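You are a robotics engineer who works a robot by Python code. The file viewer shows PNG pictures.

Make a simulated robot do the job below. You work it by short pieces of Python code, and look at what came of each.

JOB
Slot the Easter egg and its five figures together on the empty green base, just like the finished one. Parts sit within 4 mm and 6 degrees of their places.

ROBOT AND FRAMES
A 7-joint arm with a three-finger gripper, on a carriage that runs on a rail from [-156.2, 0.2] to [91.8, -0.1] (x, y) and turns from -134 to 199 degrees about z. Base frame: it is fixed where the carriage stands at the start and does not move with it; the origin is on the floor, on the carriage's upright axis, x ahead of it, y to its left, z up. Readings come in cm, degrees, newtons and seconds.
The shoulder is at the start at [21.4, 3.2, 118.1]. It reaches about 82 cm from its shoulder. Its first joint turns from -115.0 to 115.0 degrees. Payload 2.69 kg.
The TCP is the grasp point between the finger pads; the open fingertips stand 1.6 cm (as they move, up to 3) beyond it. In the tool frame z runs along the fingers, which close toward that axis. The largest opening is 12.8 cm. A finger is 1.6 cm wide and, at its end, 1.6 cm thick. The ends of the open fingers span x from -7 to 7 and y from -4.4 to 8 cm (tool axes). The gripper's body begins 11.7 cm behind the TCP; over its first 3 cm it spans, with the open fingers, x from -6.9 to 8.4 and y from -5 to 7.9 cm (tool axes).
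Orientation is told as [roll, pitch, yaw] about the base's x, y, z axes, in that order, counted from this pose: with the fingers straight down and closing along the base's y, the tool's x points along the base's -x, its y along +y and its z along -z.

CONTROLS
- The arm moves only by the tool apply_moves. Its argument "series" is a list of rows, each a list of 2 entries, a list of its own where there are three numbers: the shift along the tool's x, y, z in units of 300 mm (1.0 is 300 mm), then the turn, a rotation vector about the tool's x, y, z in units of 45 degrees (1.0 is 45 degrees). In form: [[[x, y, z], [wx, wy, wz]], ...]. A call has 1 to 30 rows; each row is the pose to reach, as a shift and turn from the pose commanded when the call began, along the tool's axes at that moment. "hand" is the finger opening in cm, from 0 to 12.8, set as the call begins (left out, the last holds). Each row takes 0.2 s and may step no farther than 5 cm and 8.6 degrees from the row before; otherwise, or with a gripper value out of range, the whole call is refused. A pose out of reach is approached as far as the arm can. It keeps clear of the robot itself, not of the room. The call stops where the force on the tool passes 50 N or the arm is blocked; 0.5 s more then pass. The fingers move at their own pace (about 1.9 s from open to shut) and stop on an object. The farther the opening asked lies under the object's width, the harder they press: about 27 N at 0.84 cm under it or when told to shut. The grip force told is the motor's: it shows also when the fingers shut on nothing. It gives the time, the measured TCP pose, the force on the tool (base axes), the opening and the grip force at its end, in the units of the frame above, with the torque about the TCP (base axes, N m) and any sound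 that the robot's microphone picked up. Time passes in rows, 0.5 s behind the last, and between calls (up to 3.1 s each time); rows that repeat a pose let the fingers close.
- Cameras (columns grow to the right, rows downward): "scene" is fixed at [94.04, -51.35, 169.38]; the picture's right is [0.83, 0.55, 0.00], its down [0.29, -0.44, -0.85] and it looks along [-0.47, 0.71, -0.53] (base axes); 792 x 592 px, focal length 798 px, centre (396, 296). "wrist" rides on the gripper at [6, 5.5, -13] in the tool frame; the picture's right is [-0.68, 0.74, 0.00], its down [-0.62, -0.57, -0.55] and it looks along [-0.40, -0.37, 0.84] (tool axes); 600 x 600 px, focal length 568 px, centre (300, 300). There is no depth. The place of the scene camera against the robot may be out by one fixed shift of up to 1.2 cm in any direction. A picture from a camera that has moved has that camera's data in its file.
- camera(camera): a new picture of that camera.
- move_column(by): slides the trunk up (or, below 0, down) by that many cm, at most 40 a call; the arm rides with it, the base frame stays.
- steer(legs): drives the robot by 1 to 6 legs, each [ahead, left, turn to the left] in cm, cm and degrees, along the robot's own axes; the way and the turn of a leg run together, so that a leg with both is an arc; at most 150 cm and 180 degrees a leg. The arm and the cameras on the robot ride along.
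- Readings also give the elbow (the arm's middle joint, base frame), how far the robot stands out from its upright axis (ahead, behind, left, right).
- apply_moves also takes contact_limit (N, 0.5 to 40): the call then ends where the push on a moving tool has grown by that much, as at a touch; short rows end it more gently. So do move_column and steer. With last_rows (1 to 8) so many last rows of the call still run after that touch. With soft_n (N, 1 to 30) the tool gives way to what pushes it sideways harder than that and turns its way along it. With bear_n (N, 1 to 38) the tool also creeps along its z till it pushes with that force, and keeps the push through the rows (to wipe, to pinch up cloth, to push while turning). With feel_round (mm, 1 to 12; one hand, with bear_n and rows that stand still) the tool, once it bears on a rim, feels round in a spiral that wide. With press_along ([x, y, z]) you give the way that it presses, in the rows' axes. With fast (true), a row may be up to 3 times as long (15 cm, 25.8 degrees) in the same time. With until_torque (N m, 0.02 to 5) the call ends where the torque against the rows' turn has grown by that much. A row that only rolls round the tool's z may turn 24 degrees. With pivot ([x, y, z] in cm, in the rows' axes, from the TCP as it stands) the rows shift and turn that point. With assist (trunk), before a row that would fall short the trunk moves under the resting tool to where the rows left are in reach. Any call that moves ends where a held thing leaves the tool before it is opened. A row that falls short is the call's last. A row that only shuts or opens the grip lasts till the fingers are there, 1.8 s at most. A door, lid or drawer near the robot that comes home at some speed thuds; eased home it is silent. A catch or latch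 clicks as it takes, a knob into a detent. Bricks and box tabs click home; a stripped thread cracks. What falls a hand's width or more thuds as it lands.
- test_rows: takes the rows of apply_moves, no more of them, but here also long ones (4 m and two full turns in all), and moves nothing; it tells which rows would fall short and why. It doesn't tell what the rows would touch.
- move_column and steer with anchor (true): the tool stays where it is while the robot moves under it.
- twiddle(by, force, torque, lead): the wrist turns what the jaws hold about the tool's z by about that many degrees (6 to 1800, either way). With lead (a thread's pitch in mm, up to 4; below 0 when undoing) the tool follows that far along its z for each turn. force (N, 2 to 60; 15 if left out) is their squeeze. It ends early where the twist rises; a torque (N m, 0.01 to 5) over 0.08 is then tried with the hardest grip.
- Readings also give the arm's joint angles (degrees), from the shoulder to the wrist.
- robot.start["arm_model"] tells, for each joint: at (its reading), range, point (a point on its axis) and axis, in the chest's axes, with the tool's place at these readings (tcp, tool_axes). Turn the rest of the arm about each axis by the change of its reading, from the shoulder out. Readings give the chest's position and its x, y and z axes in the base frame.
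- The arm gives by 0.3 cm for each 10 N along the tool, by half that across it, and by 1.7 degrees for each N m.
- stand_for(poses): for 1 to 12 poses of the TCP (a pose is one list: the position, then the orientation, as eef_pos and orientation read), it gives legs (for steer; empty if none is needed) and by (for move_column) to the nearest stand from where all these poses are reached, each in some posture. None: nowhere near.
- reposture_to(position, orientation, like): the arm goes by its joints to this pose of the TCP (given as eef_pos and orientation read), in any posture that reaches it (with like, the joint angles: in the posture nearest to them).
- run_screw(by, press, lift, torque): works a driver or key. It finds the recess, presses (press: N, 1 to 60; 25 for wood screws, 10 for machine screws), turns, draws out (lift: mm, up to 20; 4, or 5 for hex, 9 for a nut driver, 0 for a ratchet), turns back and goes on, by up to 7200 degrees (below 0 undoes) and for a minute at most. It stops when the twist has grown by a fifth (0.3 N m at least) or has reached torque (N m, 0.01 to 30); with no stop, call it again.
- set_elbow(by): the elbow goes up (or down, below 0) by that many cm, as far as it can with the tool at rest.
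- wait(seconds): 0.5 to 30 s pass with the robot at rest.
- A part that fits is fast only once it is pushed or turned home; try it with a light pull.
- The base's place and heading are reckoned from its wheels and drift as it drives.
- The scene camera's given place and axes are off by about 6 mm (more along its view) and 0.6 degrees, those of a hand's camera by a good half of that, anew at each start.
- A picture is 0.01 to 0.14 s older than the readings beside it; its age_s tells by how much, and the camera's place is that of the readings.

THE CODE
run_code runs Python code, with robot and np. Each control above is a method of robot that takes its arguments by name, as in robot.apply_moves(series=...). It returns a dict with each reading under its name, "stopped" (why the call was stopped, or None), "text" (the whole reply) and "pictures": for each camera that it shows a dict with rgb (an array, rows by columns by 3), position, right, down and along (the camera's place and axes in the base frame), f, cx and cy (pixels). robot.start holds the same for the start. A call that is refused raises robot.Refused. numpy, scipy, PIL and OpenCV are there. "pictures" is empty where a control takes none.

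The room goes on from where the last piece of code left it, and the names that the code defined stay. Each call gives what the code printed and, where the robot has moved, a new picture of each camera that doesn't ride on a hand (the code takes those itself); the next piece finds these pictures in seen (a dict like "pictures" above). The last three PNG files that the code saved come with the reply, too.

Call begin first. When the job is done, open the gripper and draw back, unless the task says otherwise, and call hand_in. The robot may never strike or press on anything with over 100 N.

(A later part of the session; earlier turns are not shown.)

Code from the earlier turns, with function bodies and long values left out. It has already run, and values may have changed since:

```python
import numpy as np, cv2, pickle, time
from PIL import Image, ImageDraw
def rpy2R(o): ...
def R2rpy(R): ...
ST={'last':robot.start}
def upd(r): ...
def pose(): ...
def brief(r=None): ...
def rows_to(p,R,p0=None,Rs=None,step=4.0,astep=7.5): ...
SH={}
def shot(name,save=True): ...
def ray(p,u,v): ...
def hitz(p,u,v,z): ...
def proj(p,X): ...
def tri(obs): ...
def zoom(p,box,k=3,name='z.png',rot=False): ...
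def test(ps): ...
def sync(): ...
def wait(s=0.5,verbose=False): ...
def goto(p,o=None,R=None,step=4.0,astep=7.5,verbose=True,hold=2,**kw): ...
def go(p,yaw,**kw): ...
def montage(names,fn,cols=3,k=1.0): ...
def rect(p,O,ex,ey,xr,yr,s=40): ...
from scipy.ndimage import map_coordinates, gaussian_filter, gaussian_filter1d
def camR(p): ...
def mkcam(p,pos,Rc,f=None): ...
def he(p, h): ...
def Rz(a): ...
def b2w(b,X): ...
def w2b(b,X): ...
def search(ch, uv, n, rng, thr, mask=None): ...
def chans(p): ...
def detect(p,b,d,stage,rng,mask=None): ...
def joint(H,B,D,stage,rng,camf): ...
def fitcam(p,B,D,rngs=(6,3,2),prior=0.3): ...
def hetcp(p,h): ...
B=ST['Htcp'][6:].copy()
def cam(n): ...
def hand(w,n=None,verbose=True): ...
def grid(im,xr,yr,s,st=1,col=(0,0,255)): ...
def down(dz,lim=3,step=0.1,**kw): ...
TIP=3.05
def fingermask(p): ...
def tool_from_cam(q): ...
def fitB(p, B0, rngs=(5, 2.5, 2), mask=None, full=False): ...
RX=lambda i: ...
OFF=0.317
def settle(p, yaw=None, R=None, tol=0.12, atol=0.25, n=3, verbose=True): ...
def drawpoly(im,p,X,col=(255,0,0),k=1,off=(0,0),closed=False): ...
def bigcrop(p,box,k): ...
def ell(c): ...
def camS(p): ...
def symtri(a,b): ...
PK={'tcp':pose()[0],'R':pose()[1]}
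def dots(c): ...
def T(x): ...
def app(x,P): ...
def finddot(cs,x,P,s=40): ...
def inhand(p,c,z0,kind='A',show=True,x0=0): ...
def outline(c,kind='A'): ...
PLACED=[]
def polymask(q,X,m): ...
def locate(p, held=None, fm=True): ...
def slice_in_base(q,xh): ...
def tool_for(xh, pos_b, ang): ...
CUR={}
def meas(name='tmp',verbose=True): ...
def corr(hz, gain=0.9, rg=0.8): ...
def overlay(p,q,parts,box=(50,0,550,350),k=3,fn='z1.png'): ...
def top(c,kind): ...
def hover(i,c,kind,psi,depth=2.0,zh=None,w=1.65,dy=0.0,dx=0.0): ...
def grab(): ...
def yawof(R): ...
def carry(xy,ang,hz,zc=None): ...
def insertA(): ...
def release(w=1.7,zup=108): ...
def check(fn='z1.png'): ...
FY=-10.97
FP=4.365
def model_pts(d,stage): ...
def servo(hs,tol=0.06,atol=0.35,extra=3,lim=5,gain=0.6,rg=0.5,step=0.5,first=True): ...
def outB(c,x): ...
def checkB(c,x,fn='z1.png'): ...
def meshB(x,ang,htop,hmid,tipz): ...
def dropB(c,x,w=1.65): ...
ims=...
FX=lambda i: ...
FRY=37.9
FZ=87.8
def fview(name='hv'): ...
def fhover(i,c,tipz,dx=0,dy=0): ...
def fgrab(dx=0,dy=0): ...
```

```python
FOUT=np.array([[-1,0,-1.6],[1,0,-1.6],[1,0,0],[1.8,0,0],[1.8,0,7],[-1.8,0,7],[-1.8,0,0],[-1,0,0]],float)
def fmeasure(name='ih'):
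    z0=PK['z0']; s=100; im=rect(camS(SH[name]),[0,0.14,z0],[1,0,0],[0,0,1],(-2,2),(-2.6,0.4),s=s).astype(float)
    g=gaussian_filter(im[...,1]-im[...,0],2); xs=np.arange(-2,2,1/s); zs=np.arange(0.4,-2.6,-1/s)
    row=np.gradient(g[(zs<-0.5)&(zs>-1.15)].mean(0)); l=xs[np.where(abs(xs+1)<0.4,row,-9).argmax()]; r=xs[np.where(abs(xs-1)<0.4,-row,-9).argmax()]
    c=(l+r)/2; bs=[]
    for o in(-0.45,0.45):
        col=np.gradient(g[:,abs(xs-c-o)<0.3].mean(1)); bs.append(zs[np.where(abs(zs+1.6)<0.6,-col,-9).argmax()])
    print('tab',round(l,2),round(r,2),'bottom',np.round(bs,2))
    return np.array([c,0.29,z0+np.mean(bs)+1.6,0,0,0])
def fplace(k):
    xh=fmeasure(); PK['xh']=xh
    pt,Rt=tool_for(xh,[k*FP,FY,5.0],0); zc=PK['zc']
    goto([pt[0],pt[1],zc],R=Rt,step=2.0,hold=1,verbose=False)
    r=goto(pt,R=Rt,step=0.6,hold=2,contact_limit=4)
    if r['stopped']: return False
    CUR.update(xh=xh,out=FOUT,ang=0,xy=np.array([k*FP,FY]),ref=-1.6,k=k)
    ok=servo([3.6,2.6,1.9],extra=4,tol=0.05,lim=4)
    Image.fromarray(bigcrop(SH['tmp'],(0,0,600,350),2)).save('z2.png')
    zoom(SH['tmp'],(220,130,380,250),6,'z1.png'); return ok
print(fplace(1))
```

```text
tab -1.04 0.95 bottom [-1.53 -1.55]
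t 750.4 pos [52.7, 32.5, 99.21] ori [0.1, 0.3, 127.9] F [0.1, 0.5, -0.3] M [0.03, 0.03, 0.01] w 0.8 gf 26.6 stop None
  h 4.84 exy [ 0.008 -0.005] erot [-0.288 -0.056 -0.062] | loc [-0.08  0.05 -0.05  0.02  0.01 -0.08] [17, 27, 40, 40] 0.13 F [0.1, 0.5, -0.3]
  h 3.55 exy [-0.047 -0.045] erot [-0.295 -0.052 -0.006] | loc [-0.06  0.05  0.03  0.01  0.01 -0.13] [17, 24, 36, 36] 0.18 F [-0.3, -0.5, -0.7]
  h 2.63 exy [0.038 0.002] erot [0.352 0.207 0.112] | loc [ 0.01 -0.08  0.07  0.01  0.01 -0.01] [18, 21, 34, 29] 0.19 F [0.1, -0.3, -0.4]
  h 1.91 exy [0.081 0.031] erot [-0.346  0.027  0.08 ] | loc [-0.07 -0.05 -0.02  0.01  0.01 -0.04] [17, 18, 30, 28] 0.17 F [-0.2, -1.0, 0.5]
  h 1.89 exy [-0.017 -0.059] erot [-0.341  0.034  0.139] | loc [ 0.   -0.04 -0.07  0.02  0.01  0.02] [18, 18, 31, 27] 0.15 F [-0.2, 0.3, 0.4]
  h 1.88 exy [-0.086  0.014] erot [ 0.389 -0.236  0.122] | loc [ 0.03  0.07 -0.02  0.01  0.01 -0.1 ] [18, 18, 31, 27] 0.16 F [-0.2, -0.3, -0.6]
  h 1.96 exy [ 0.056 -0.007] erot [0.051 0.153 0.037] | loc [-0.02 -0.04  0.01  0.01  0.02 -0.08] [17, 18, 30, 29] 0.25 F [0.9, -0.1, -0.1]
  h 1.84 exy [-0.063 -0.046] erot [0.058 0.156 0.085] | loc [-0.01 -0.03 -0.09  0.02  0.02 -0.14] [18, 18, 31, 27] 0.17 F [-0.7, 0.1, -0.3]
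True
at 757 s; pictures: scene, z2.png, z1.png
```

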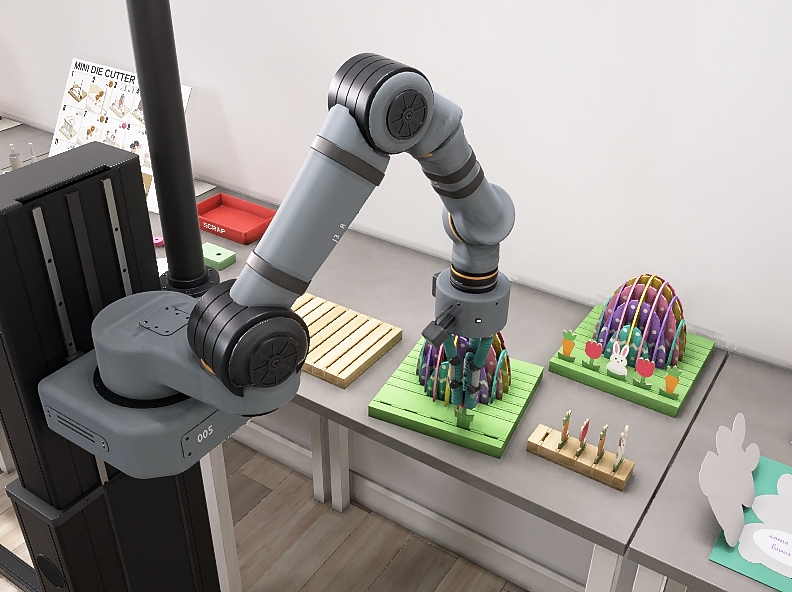

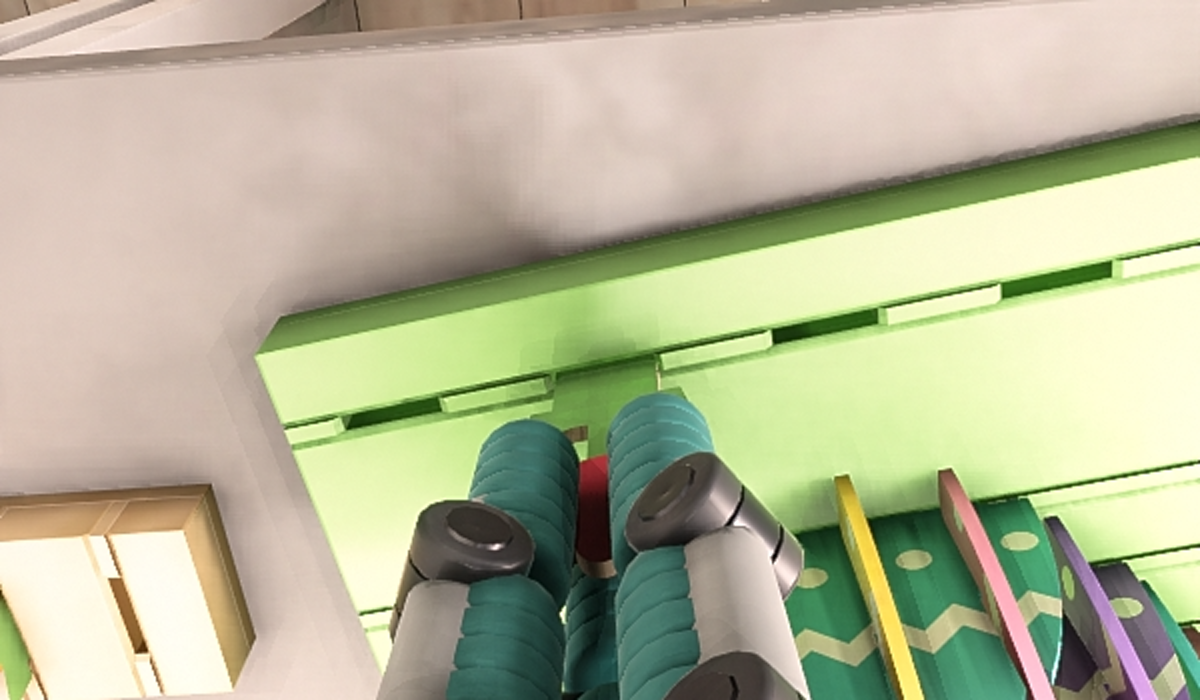

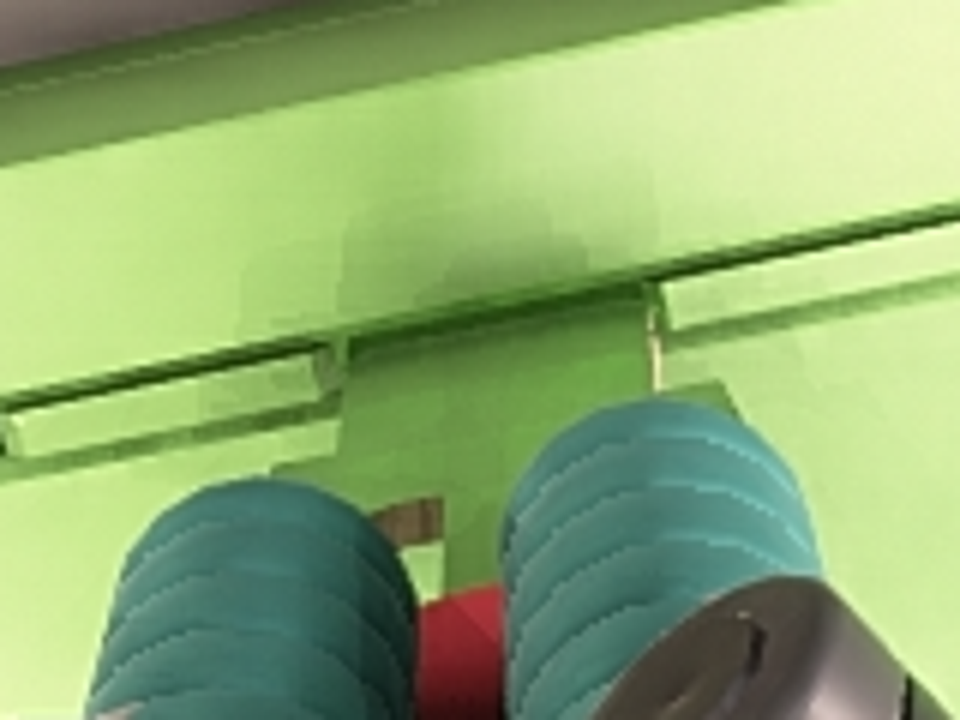

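```python
def ffinish():
    if not insertA(): return False
    hand(1.7,n=4); r=down(-4.2,lim=5,step=0.3)
    if r['stopped']: return False
    pc,Rc=ST['cmd']; goto([pc[0],pc[1],101],R=Rc,hold=2,verbose=False)
    X=FOUT.copy(); X[:,2]=np.maximum(X[:,2],0); PLACED.append(X+[CUR['k']*FP,FY,0])
    p=shot('chk',False); q,h,nn,e=locate(p); Rb=Rz(B[3])
    im=rect(q,b2w(B,[0,FY-0.15,0]),Rb[:,0],Rb[:,2],(-12,12),(-1,8),60)
    Image.fromarray(grid(im,(-12,12),(-1,8),60,FP/4)).save('z1.png'); return True
if ffinish():
    go([60,31,101],100,verbose=False,hold=0)
    fhover(1,'carrot',3.2,dx=0.1)
```

```text
t 758.9 pos [52.73, 32.54, 95.37] ori [-0.2, 0.0, 128.1] F [0.8, -0.1, 0.4] M [-0.01, -0.06, -0.01] w 0.8 gf 27.1 stop None
  h 0.98 exy [-0.01   0.034] erot [ 0.118 -0.153  0.039] | loc [-0.13  0.   -0.07  0.01  0.02 -0.18] [18, 18, 22, 22] 0.28 F [0.8, -0.1, 0.4]
t 762.0 pos [52.68, 32.53, 94.34] ori [-0.2, -0.1, 128.1] F [0.6, -0.3, 1.3] M [0.0, -0.05, 0.0] w 0.8 gf 27.0 stop stopped in row 13: the force on the tool changed by as much as was asked; the commanded pose now lies on the row's line, as far along as the tool got
  h 0.06 exy [-0.004 -0.001] erot [ 0.193 -0.11   0.013] | loc [-0.05 -0.03  0.03  0.    0.01 -0.21] [18, 18, 17, 15] 0.24 F [0.6, -0.3, 1.3]
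t 763.2 pos [52.68, 32.53, 94.34] ori [-0.2, -0.1, 128.1] F [-0.2, 0.6, -0.4] M [-0.01, -0.01, 0.01] w 1.78 gf 0.1 stop None
t 766.8 pos [52.6, 32.61, 98.59] ori [-0.2, -0.1, 128.1] F [-0.2, -0.4, -0.7] M [-0.01, 0.01, 0.0] w 1.78 gf 0.1 stop None
t 776.0 pos [66.29, 37.91, 98.25] ori [-0.1, 0.0, 29.7] F [-0.4, -0.8, -0.5] M [-0.01, 0.0, 0.02] w 1.78 gf 0.1 stop None
at 776 s; pictures: scene, z1.png, hv.png
```

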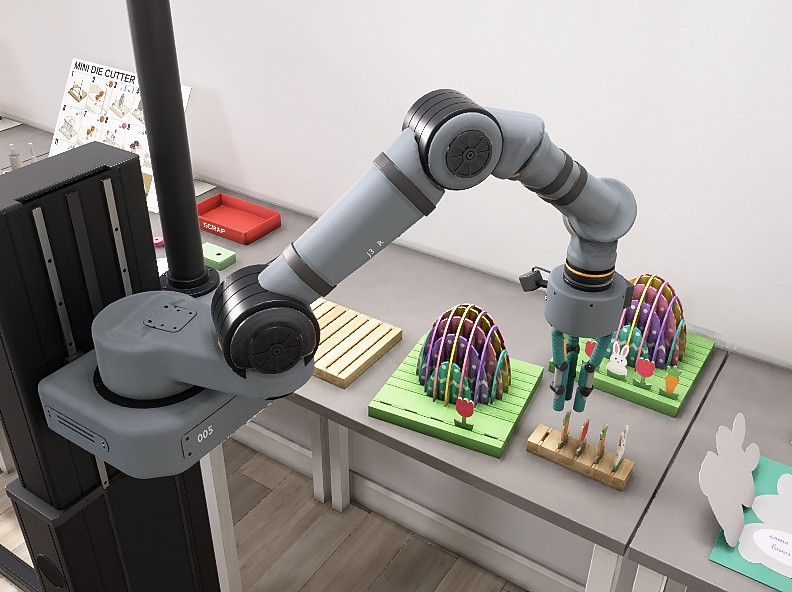

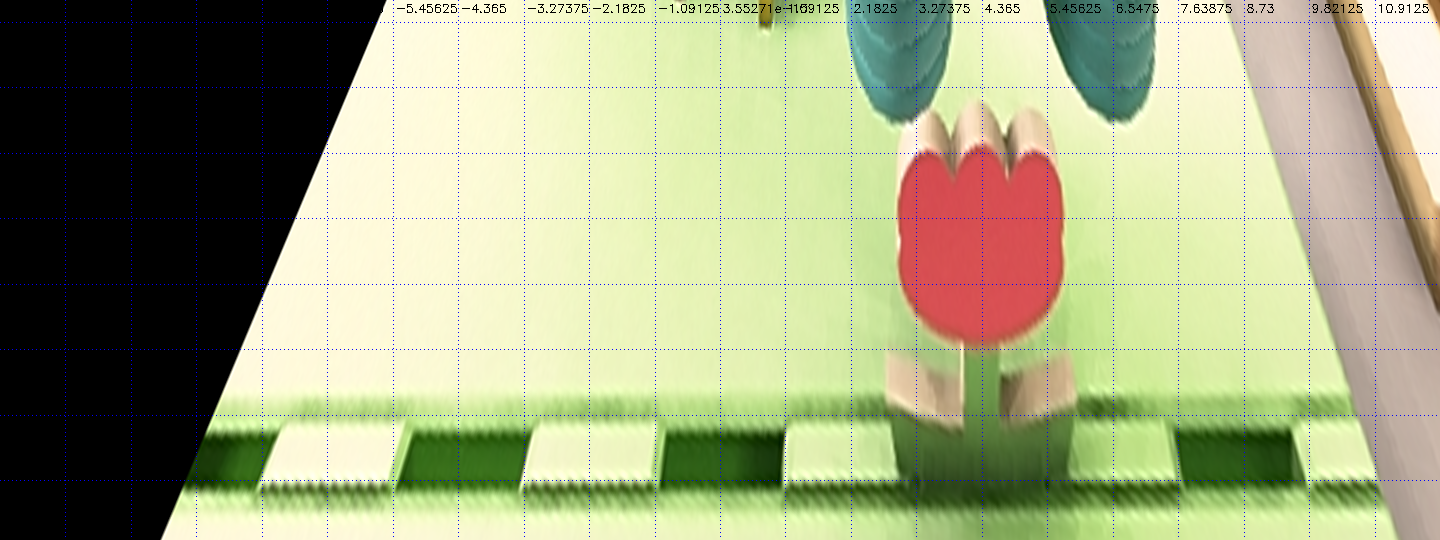

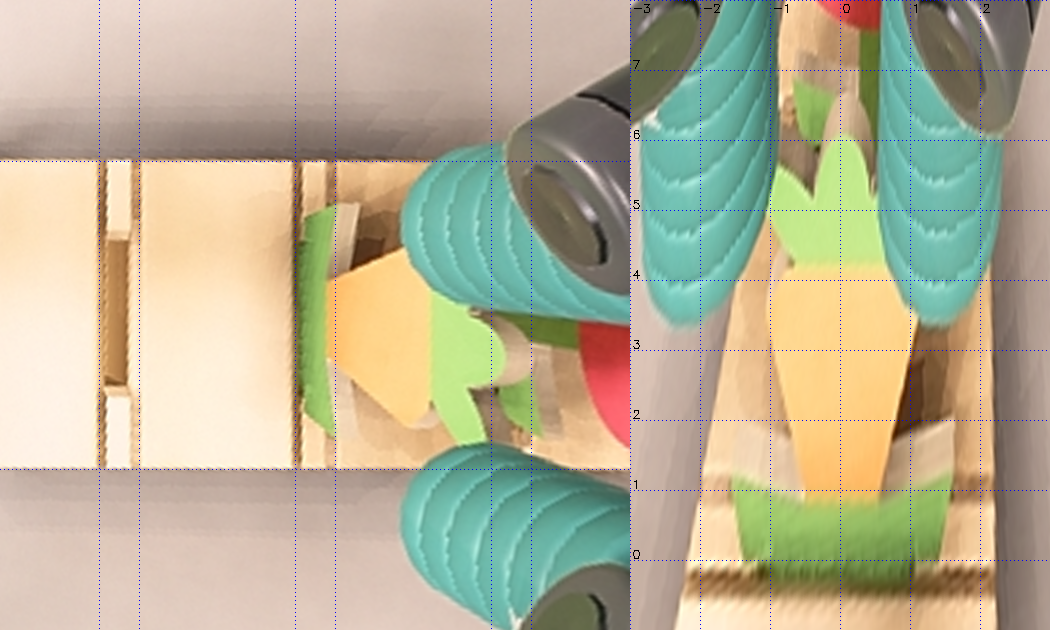

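```python
if fgrab(-0.1,0.03): print(fplace(2))
```

```text
t 781.1 pos [66.25, 37.9, 93.98] ori [-0.1, 0.0, 29.7] F [-0.3, -0.6, -0.7] M [-0.01, 0.0, -0.02] w 1.78 gf 0.1 stop None
t 782.6 pos [66.22, 37.91, 93.98] ori [0.0, 0.1, 29.7] F [-1.8, -0.2, -0.7] M [-0.01, -0.02, 0.04] w 0.76 gf 27.2 stop None
t 785.3 pos [66.25, 37.94, 96.27] ori [-0.1, 0.1, 29.7] F [0.5, -0.5, 0.0] M [0.03, -0.01, -0.01] w 0.76 gf 26.8 stop None
t 790.1 pos [63.98, 30.96, 104.14] ori [0.2, 0.2, 127.6] F [0.4, 0.0, 0.0] M [-0.02, 0.0, 0.01] w 0.76 gf 27.1 stop None
z0 -6.180000000000007
tab -1.02 0.97 bottom [-1.6  -1.61]
t 794.1 pos [56.88, 33.04, 99.19] ori [0.2, 0.1, 127.5] F [-0.1, 0.6, -0.1] M [-0.02, -0.01, -0.02] w 0.76 gf 26.7 stop None
  h 5.05 exy [-0.024 -0.088] erot [-0.186  0.12  -0.427] | loc [ 0.04  0.01 -0.1   0.   -0.   -0.05] [9, 15, 14, 15] 0.23 F [-0.1, 0.6, -0.1]
  h 3.63 exy [-0.167  0.015] erot [-0.324  0.158  0.143] | loc [ 0.   -0.01 -0.06 -0.   -0.   -0.08] [7, 12, 13, 14] 0.28 F [-0.8, -0.2, -0.2]
  h 2.58 exy [-0.025 -0.069] erot [-0.326  0.16   0.151] | loc [-0.04  0.02  0.01 -0.    0.   -0.07] [6, 6, 11, 11] 0.12 F [-0.6, 0.2, -0.3]
  h 1.91 exy [-0.05  0.01] erot [ 0.37  -0.246  0.061] | loc [-0.01  0.01  0.06 -0.    0.   -0.06] [5, 6, 9, 10] 0.19 F [0.2, 1.0, -0.4]
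  h 1.92 exy [ 0.09  -0.062] erot [ 0.071 -0.534 -0.339] | loc [-0.08 -0.07  0.12 -0.   -0.    0.04] [5, 6, 9, 4] 0.12 F [0.5, -0.4, -0.6]
  h 1.90 exy [0.002 0.06 ] erot [ 0.293  0.287 -0.275] | loc [-0.03  0.01  0.04 -0.    0.    0.  ] [5, 6, 10, 11] 0.27 F [0.0, 0.0, 0.4]
  h 1.91 exy [ 0.04  -0.002] erot [-0.361  0.022  0.202] | loc [-0.04  0.04  0.06 -0.   -0.   -0.02] [5, 6, 10, 12] 0.15 F [-0.5, 1.2, 0.2]
  h 1.91 exy [0.032 0.01 ] erot [-0.362  0.023  0.226] | loc [-0.04  0.04  0.06 -0.    0.    0.01] [5, 6, 9, 11] 0.2 F [0.1, 1.0, -0.4]
True
at 801 s; pictures: scene, ih.png, z2.png, z1.png
```

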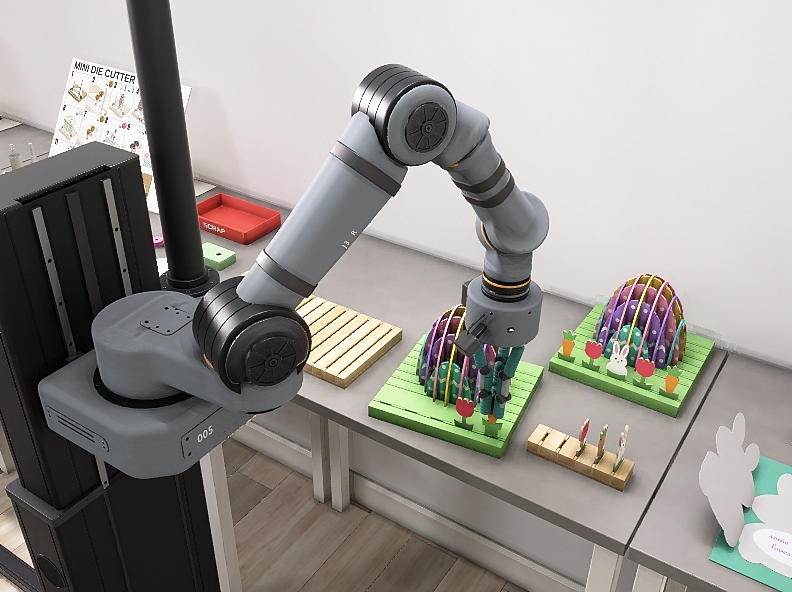

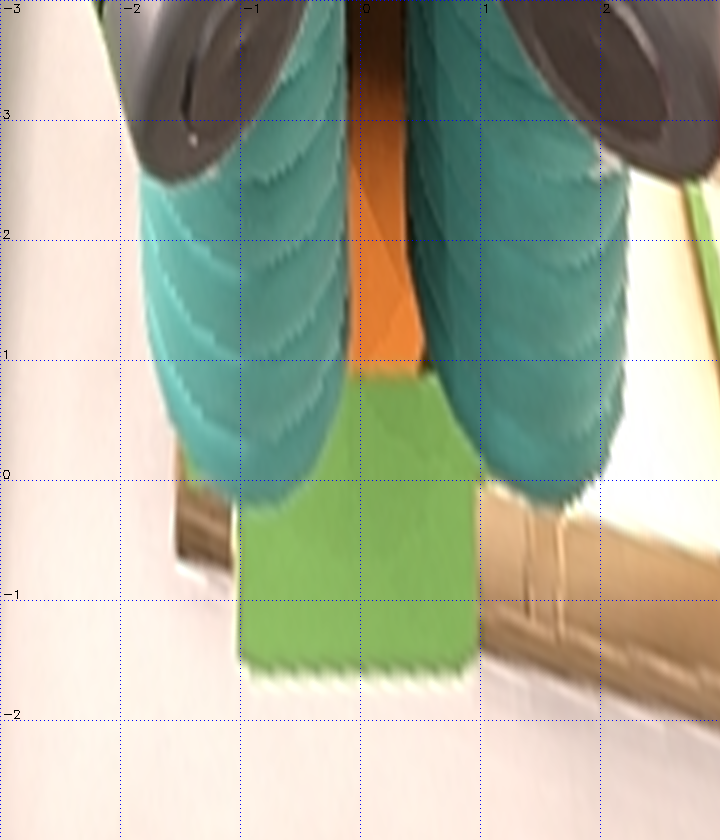

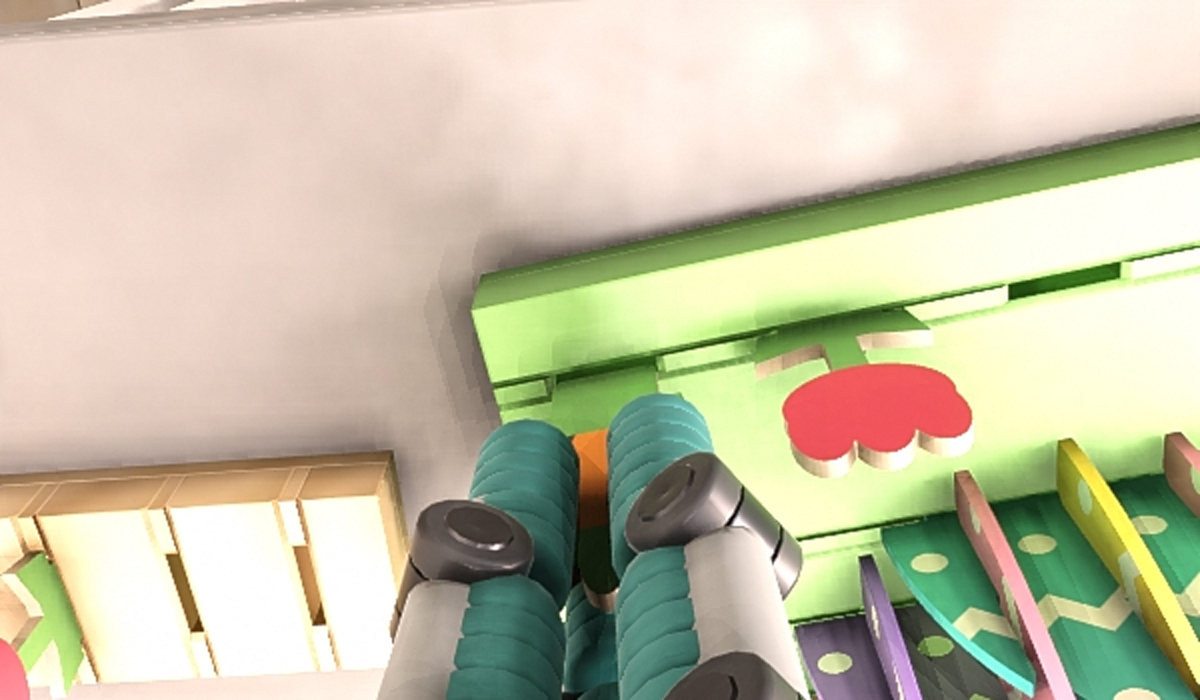

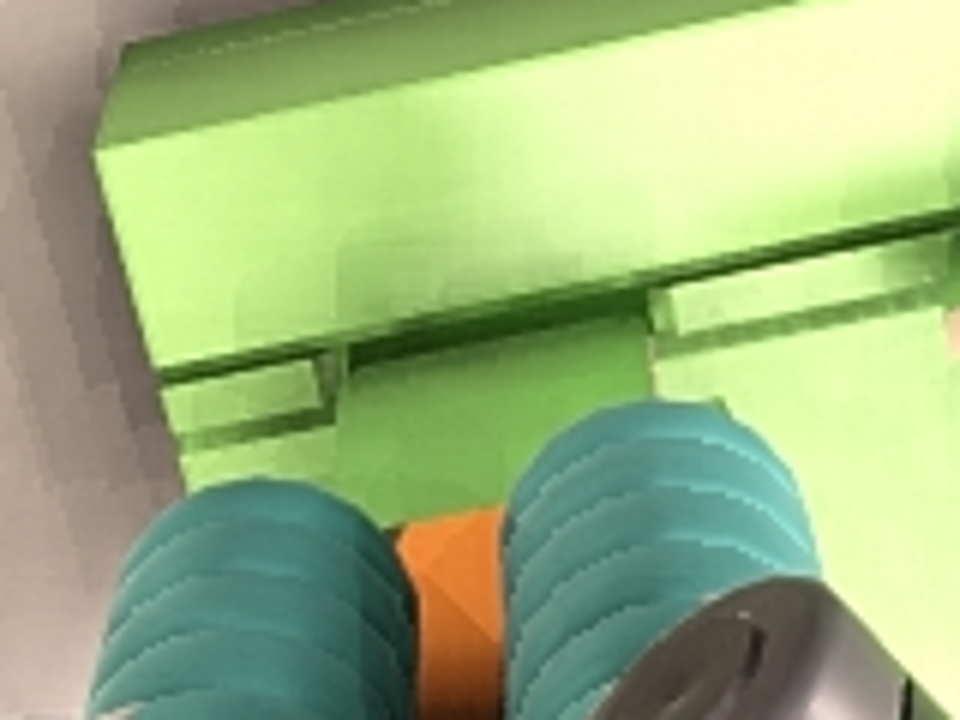

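```python
if ffinish():
    go([60,31,101],100,verbose=False,hold=0)
    fhover(2,'tulip',3.6,dx=0.03)
```

```text
t 802.6 pos [56.94, 33.03, 95.33] ori [-0.2, -0.4, 128.0] F [0.5, 0.3, 0.7] M [0.01, -0.04, -0.02] w 0.7 gf 26.6 stop stopped in row 6: the force on the tool changed by as much as was asked; the commanded pose now lies on the row's line, as far along as the tool got
  h 1.38 exy [-0.028  0.001] erot [0.443 0.027 0.145] | loc [-0.05  0.01  0.08 -0.   -0.    0.02] [5, 6, 7, 7] 0.21 F [0.5, 0.3, 0.7]
at 803 s; pictures: scene
```

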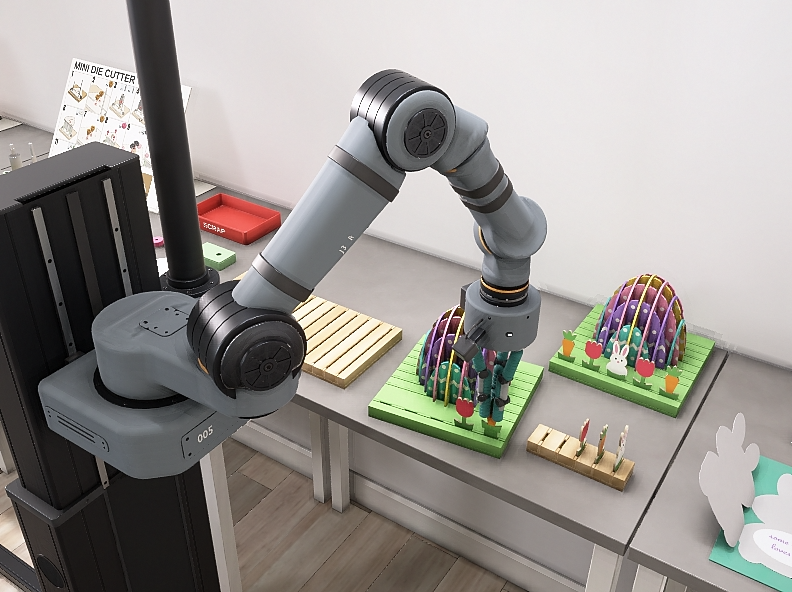

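```python
r=wait(1); print(r['text'][:220])
meas()
zoom(SH['tmp'],(220,130,380,250),7,'z1.png')
q=CUR['q']; Rb=Rz(B[3])
im=rect(q,b2w(B,[2*FP,FY,0]),Rb[:,0],Rb[:,1],(-3,3),(-2,2),160)
Image.fromarray(grid(im,(-3,3),(-2,2),160,0.5)).save('z2.png')
im=rect(camS(SH['tmp']),[0,0.14,PK['z0']],[1,0,0],[0,0,1],(-3,3),(-3,4),s=120)
Image.fromarray(grid(im,(-3,3),(-3,4),120,1)).save('ih.png')
```

```text
t: 803.6
eef_pos: [56.94, 33.04, 95.33]
orientation: [-0.1, -0.4, 128.0]
contact_force: [0.8, 0.5, -0.5]
mean force: [0.15, 0.18, 0.36]
moment: [0.0, 0.02, -0.01]
grip_width: 0.7
gripper_force: 27.1
joint angles: [-1.2, 
  h 1.37 exy [-0.027  0.005] erot [0.393 0.113 0.17 ] | loc [-0.04  0.    0.07 -0.   -0.    0.05] [5, 6, 7, 7] 0.2 F [0.8, 0.5, -0.5]
at 804 s; pictures: scene, z1.png, z2.png, ih.png
```

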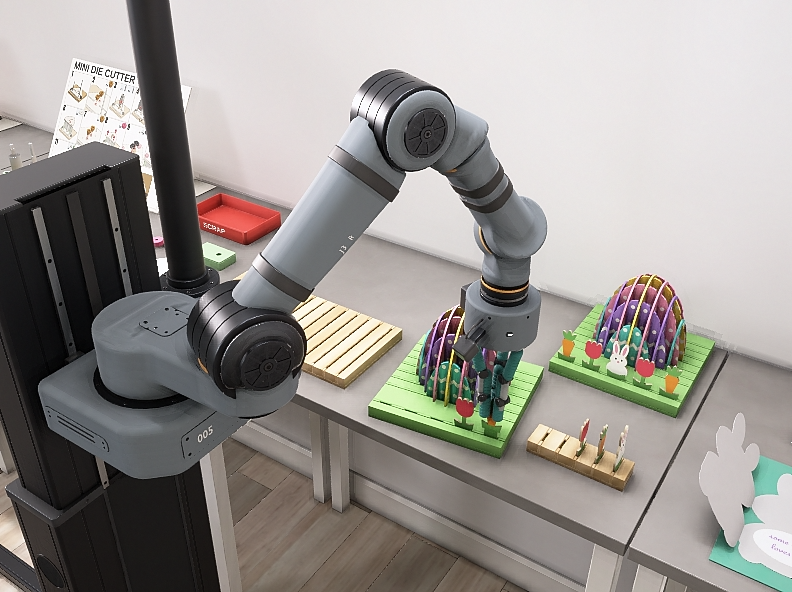

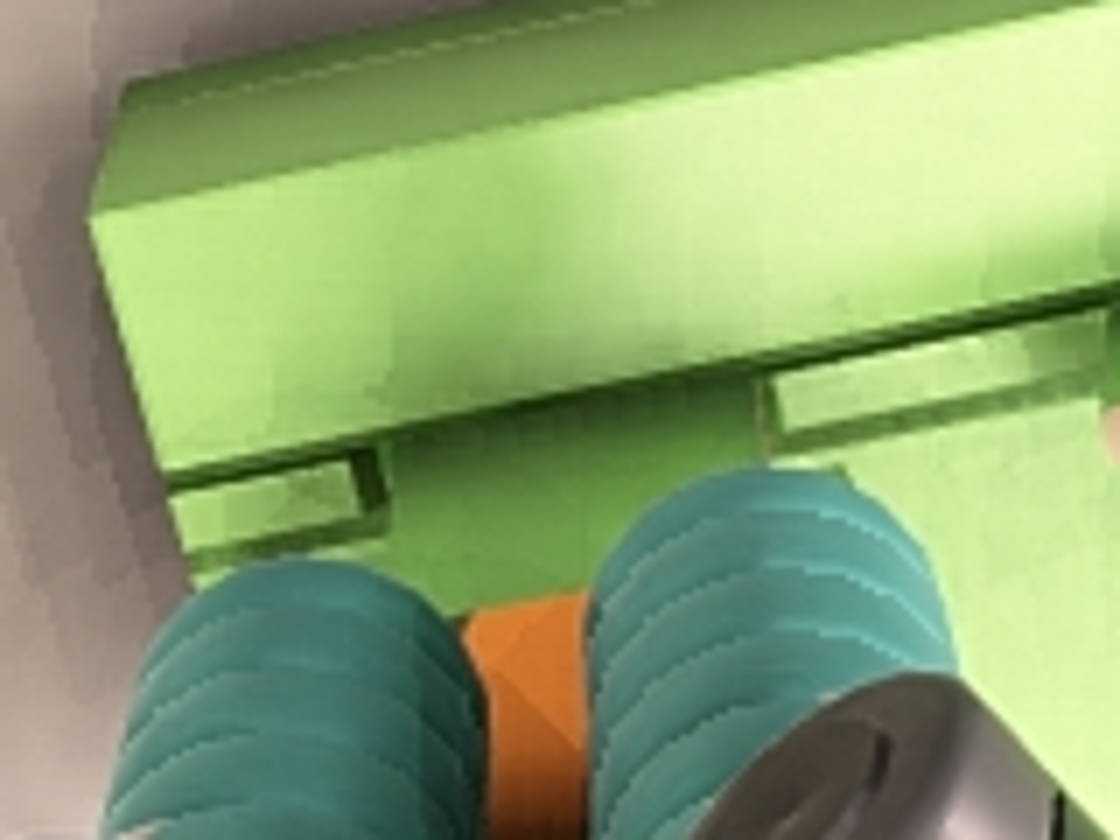

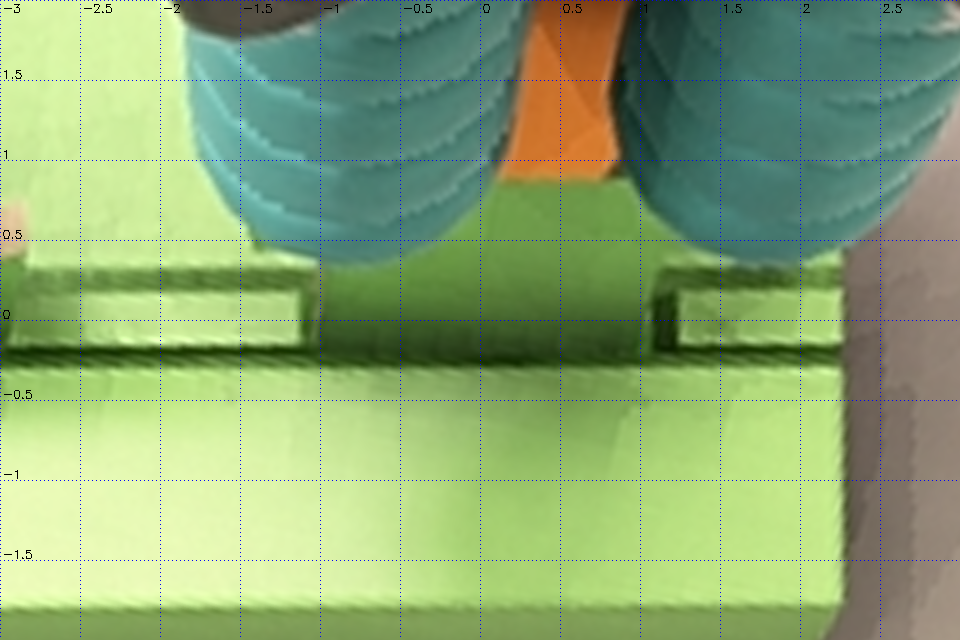

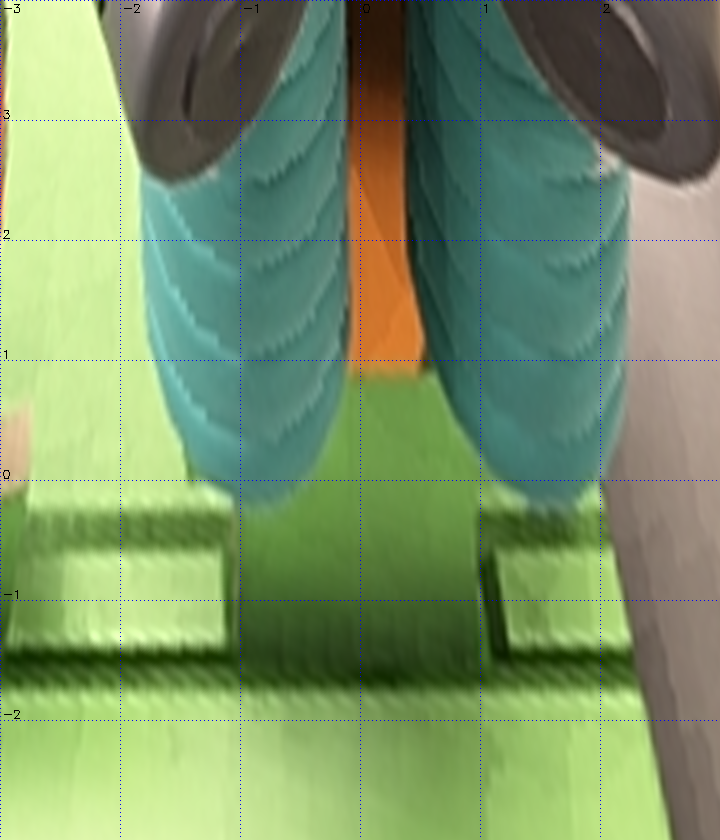

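```python
r=down(0.6,lim=6,step=0.06); meas()
if not r['stopped']:
    r=down(CUR['s'][2]+0.3,lim=4,step=0.1); meas()
zoom(SH['tmp'],(220,130,380,250),7,'z1.png')
```

```text
t 805.4 pos [56.83, 33.13, 95.25] ori [-0.4, -0.2, 128.0] F [3.1, 0.8, -1.4] M [0.09, -0.18, 0.03] w 0.7 gf 26.9 stop stopped in row 7: the force on the tool changed by as much as was asked; the commanded pose now lies on the row's line, as far along as the tool got
  h 1.31 exy [0.023 0.012] erot [ 0.371 -0.246  0.122] | loc [ 0.08 -0.07  0.09 -0.   -0.    0.  ] [5, 6, 5, 2] 0.13 F [3.1, 0.8, -1.4]
at 805 s; pictures: scene, z1.png
```

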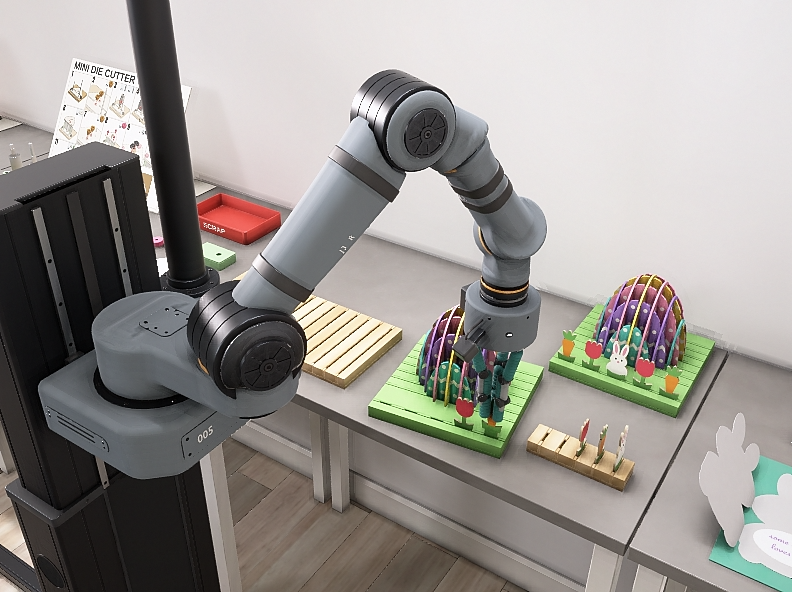

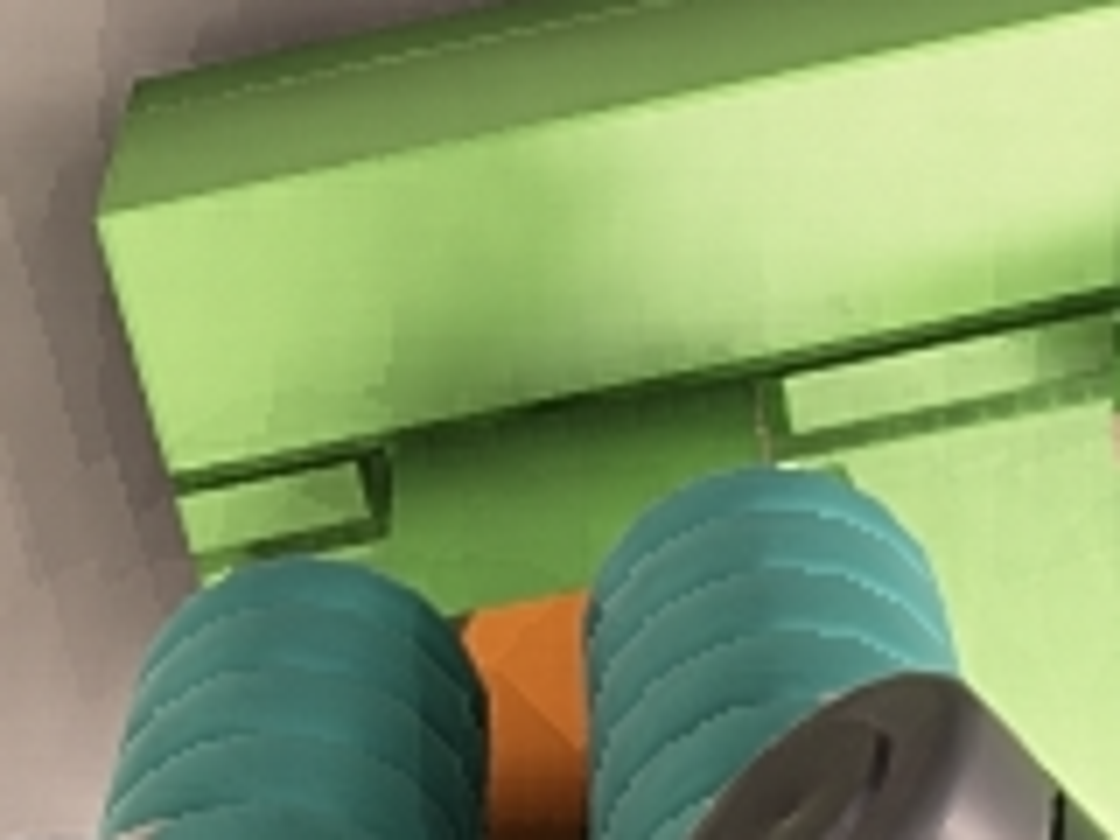

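```python
CUR['xy']=CUR['xy']+[0.05,0]
pc,Rc=ST['cmd']; goto(pc+Rz(B[3])@[0.09,0,0],R=Rc,hold=2); meas()
r=down(0.5,lim=5,step=0.06); meas()
if not r['stopped']:
    r=down(CUR['s'][2]+0.3,lim=4,step=0.1); meas()
zoom(SH['tmp'],(220,130,380,250),7,'z1.png')
```

```text
t 806.1 pos [56.86, 33.14, 95.25] ori [-0.2, -0.3, 128.0] F [1.2, -0.3, -0.2] M [0.01, -0.08, 0.0] w 0.7 gf 27.2 stop None
  h 1.32 exy [-0.03   0.093] erot [ 0.357 -0.023  0.125] | loc [ 0.06  0.01  0.11 -0.   -0.    0.  ] [5, 6, 0, 0] 0.11 F [1.2, -0.3, -0.2]
t 808.1 pos [57.03, 33.11, 94.94] ori [-0.1, -0.3, 128.0] F [-0.1, -0.2, -0.2] M [0.06, 0.03, 0.02] w 0.7 gf 27.2 stop None
  h 0.91 exy [0.019 0.027] erot [0.309 0.064 0.124] | loc [-0.04 -0.01  0.01 -0.    0.    0.  ] [4, 6, 7, 6] 0.09 F [-0.1, -0.2, -0.2]
t 810.9 pos [56.96, 33.09, 93.95] ori [0.0, -0.3, 127.9] F [-0.2, -0.2, -0.2] M [-0.01, -0.01, -0.03] w 0.7 gf 27.0 stop stopped in row 12: the force on the tool changed by as much as was asked; the commanded pose now lies on the row's line, as far along as the tool got
  h 0.08 exy [0.018 0.021] erot [0.256 0.148 0.135] | loc [ 0.02 -0.01  0.17 -0.   -0.    0.11] [4, 6, 3, 4] 0.13 F [-0.2, -0.2, -0.2]
at 811 s; pictures: scene, z1.png
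```

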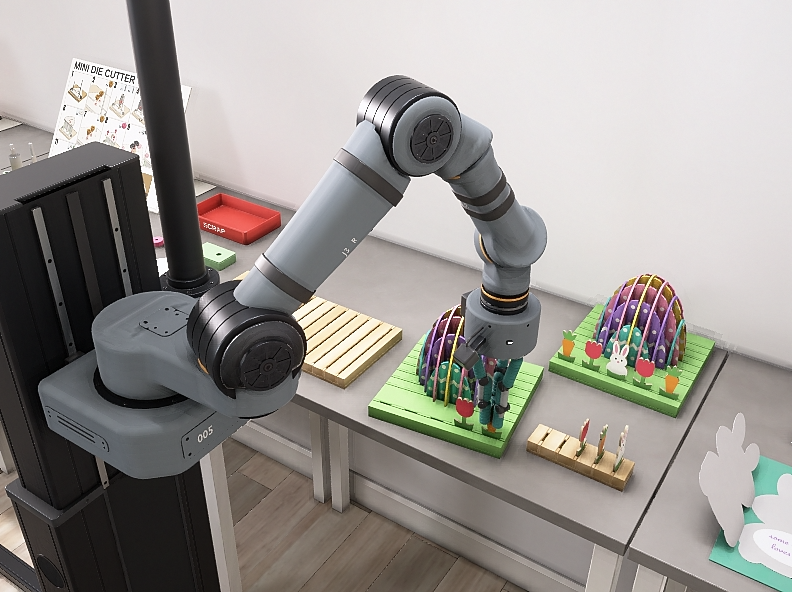

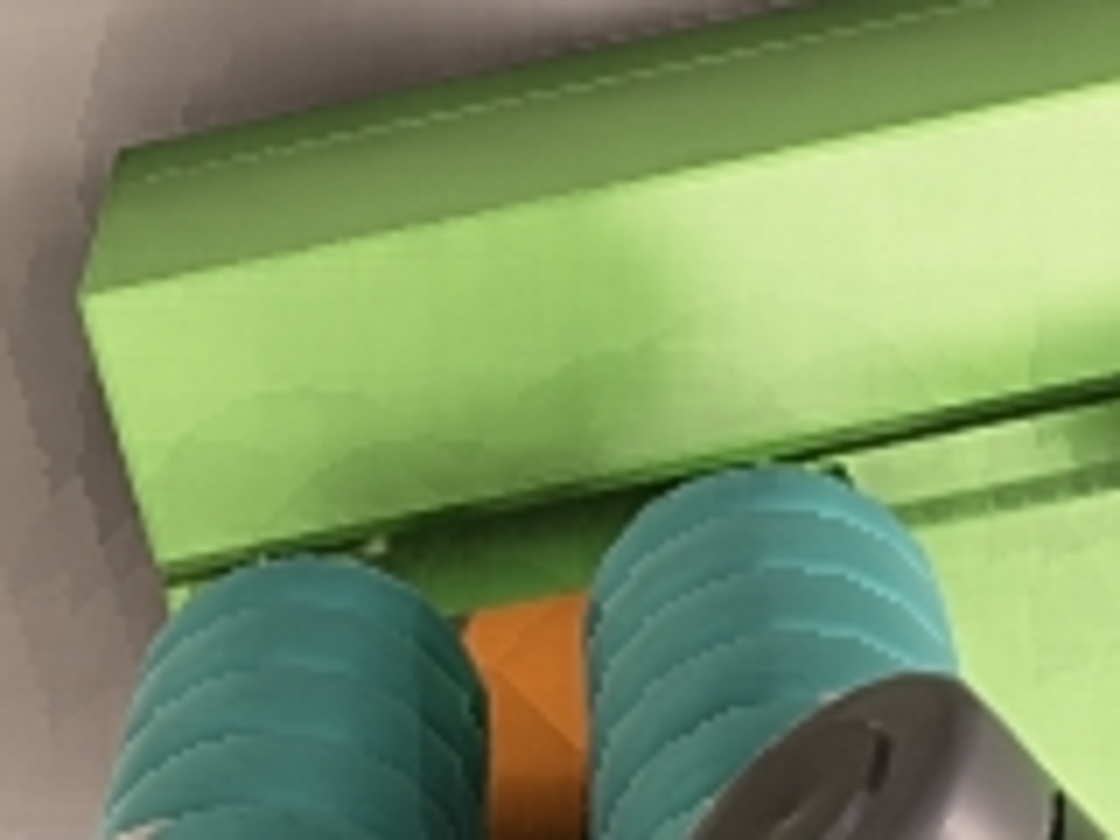

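```python
def frelease():
    hand(1.7,n=4); r=down(-4.2,lim=5,step=0.3)
    if r['stopped']: return False
    pc,Rc=ST['cmd']; goto([pc[0],pc[1],101],R=Rc,hold=2,verbose=False)
    X=FOUT.copy(); X[:,2]=np.maximum(X[:,2],0); PLACED.append(X+[CUR['k']*FP,FY,0])
    p=shot('chk',False); q,h,nn,e=locate(p); Rb=Rz(B[3])
    im=rect(q,b2w(B,[0,FY-0.15,0]),Rb[:,0],Rb[:,2],(-12,12),(-1,8),60)
    Image.fromarray(grid(im,(-12,12),(-1,8),60,FP/4)).save('z1.png'); return True
if frelease():
    go([60,31,101],100,verbose=False,hold=0)
    fhover(2,'tulip',3.6,dx=0.03)
```

```text
t 812.1 pos [56.96, 33.09, 93.95] ori [0.0, -0.3, 127.9] F [-0.9, -0.4, 0.7] M [0.03, -0.02, -0.01] w 1.74 gf 0.0 stop None
t 815.5 pos [57.09, 33.06, 98.2] ori [0.0, -0.4, 128.1] F [-0.7, -1.5, 0.2] M [-0.01, 0.0, -0.02] w 1.74 gf 0.1 stop None
t 822.9 pos [69.1, 37.79, 98.3] ori [-0.2, 0.1, 29.9] F [0.0, -0.8, -0.4] M [0.04, 0.01, 0.01] w 1.74 gf 0.0 stop None
at 823 s; pictures: scene, z1.png, hv.png
```

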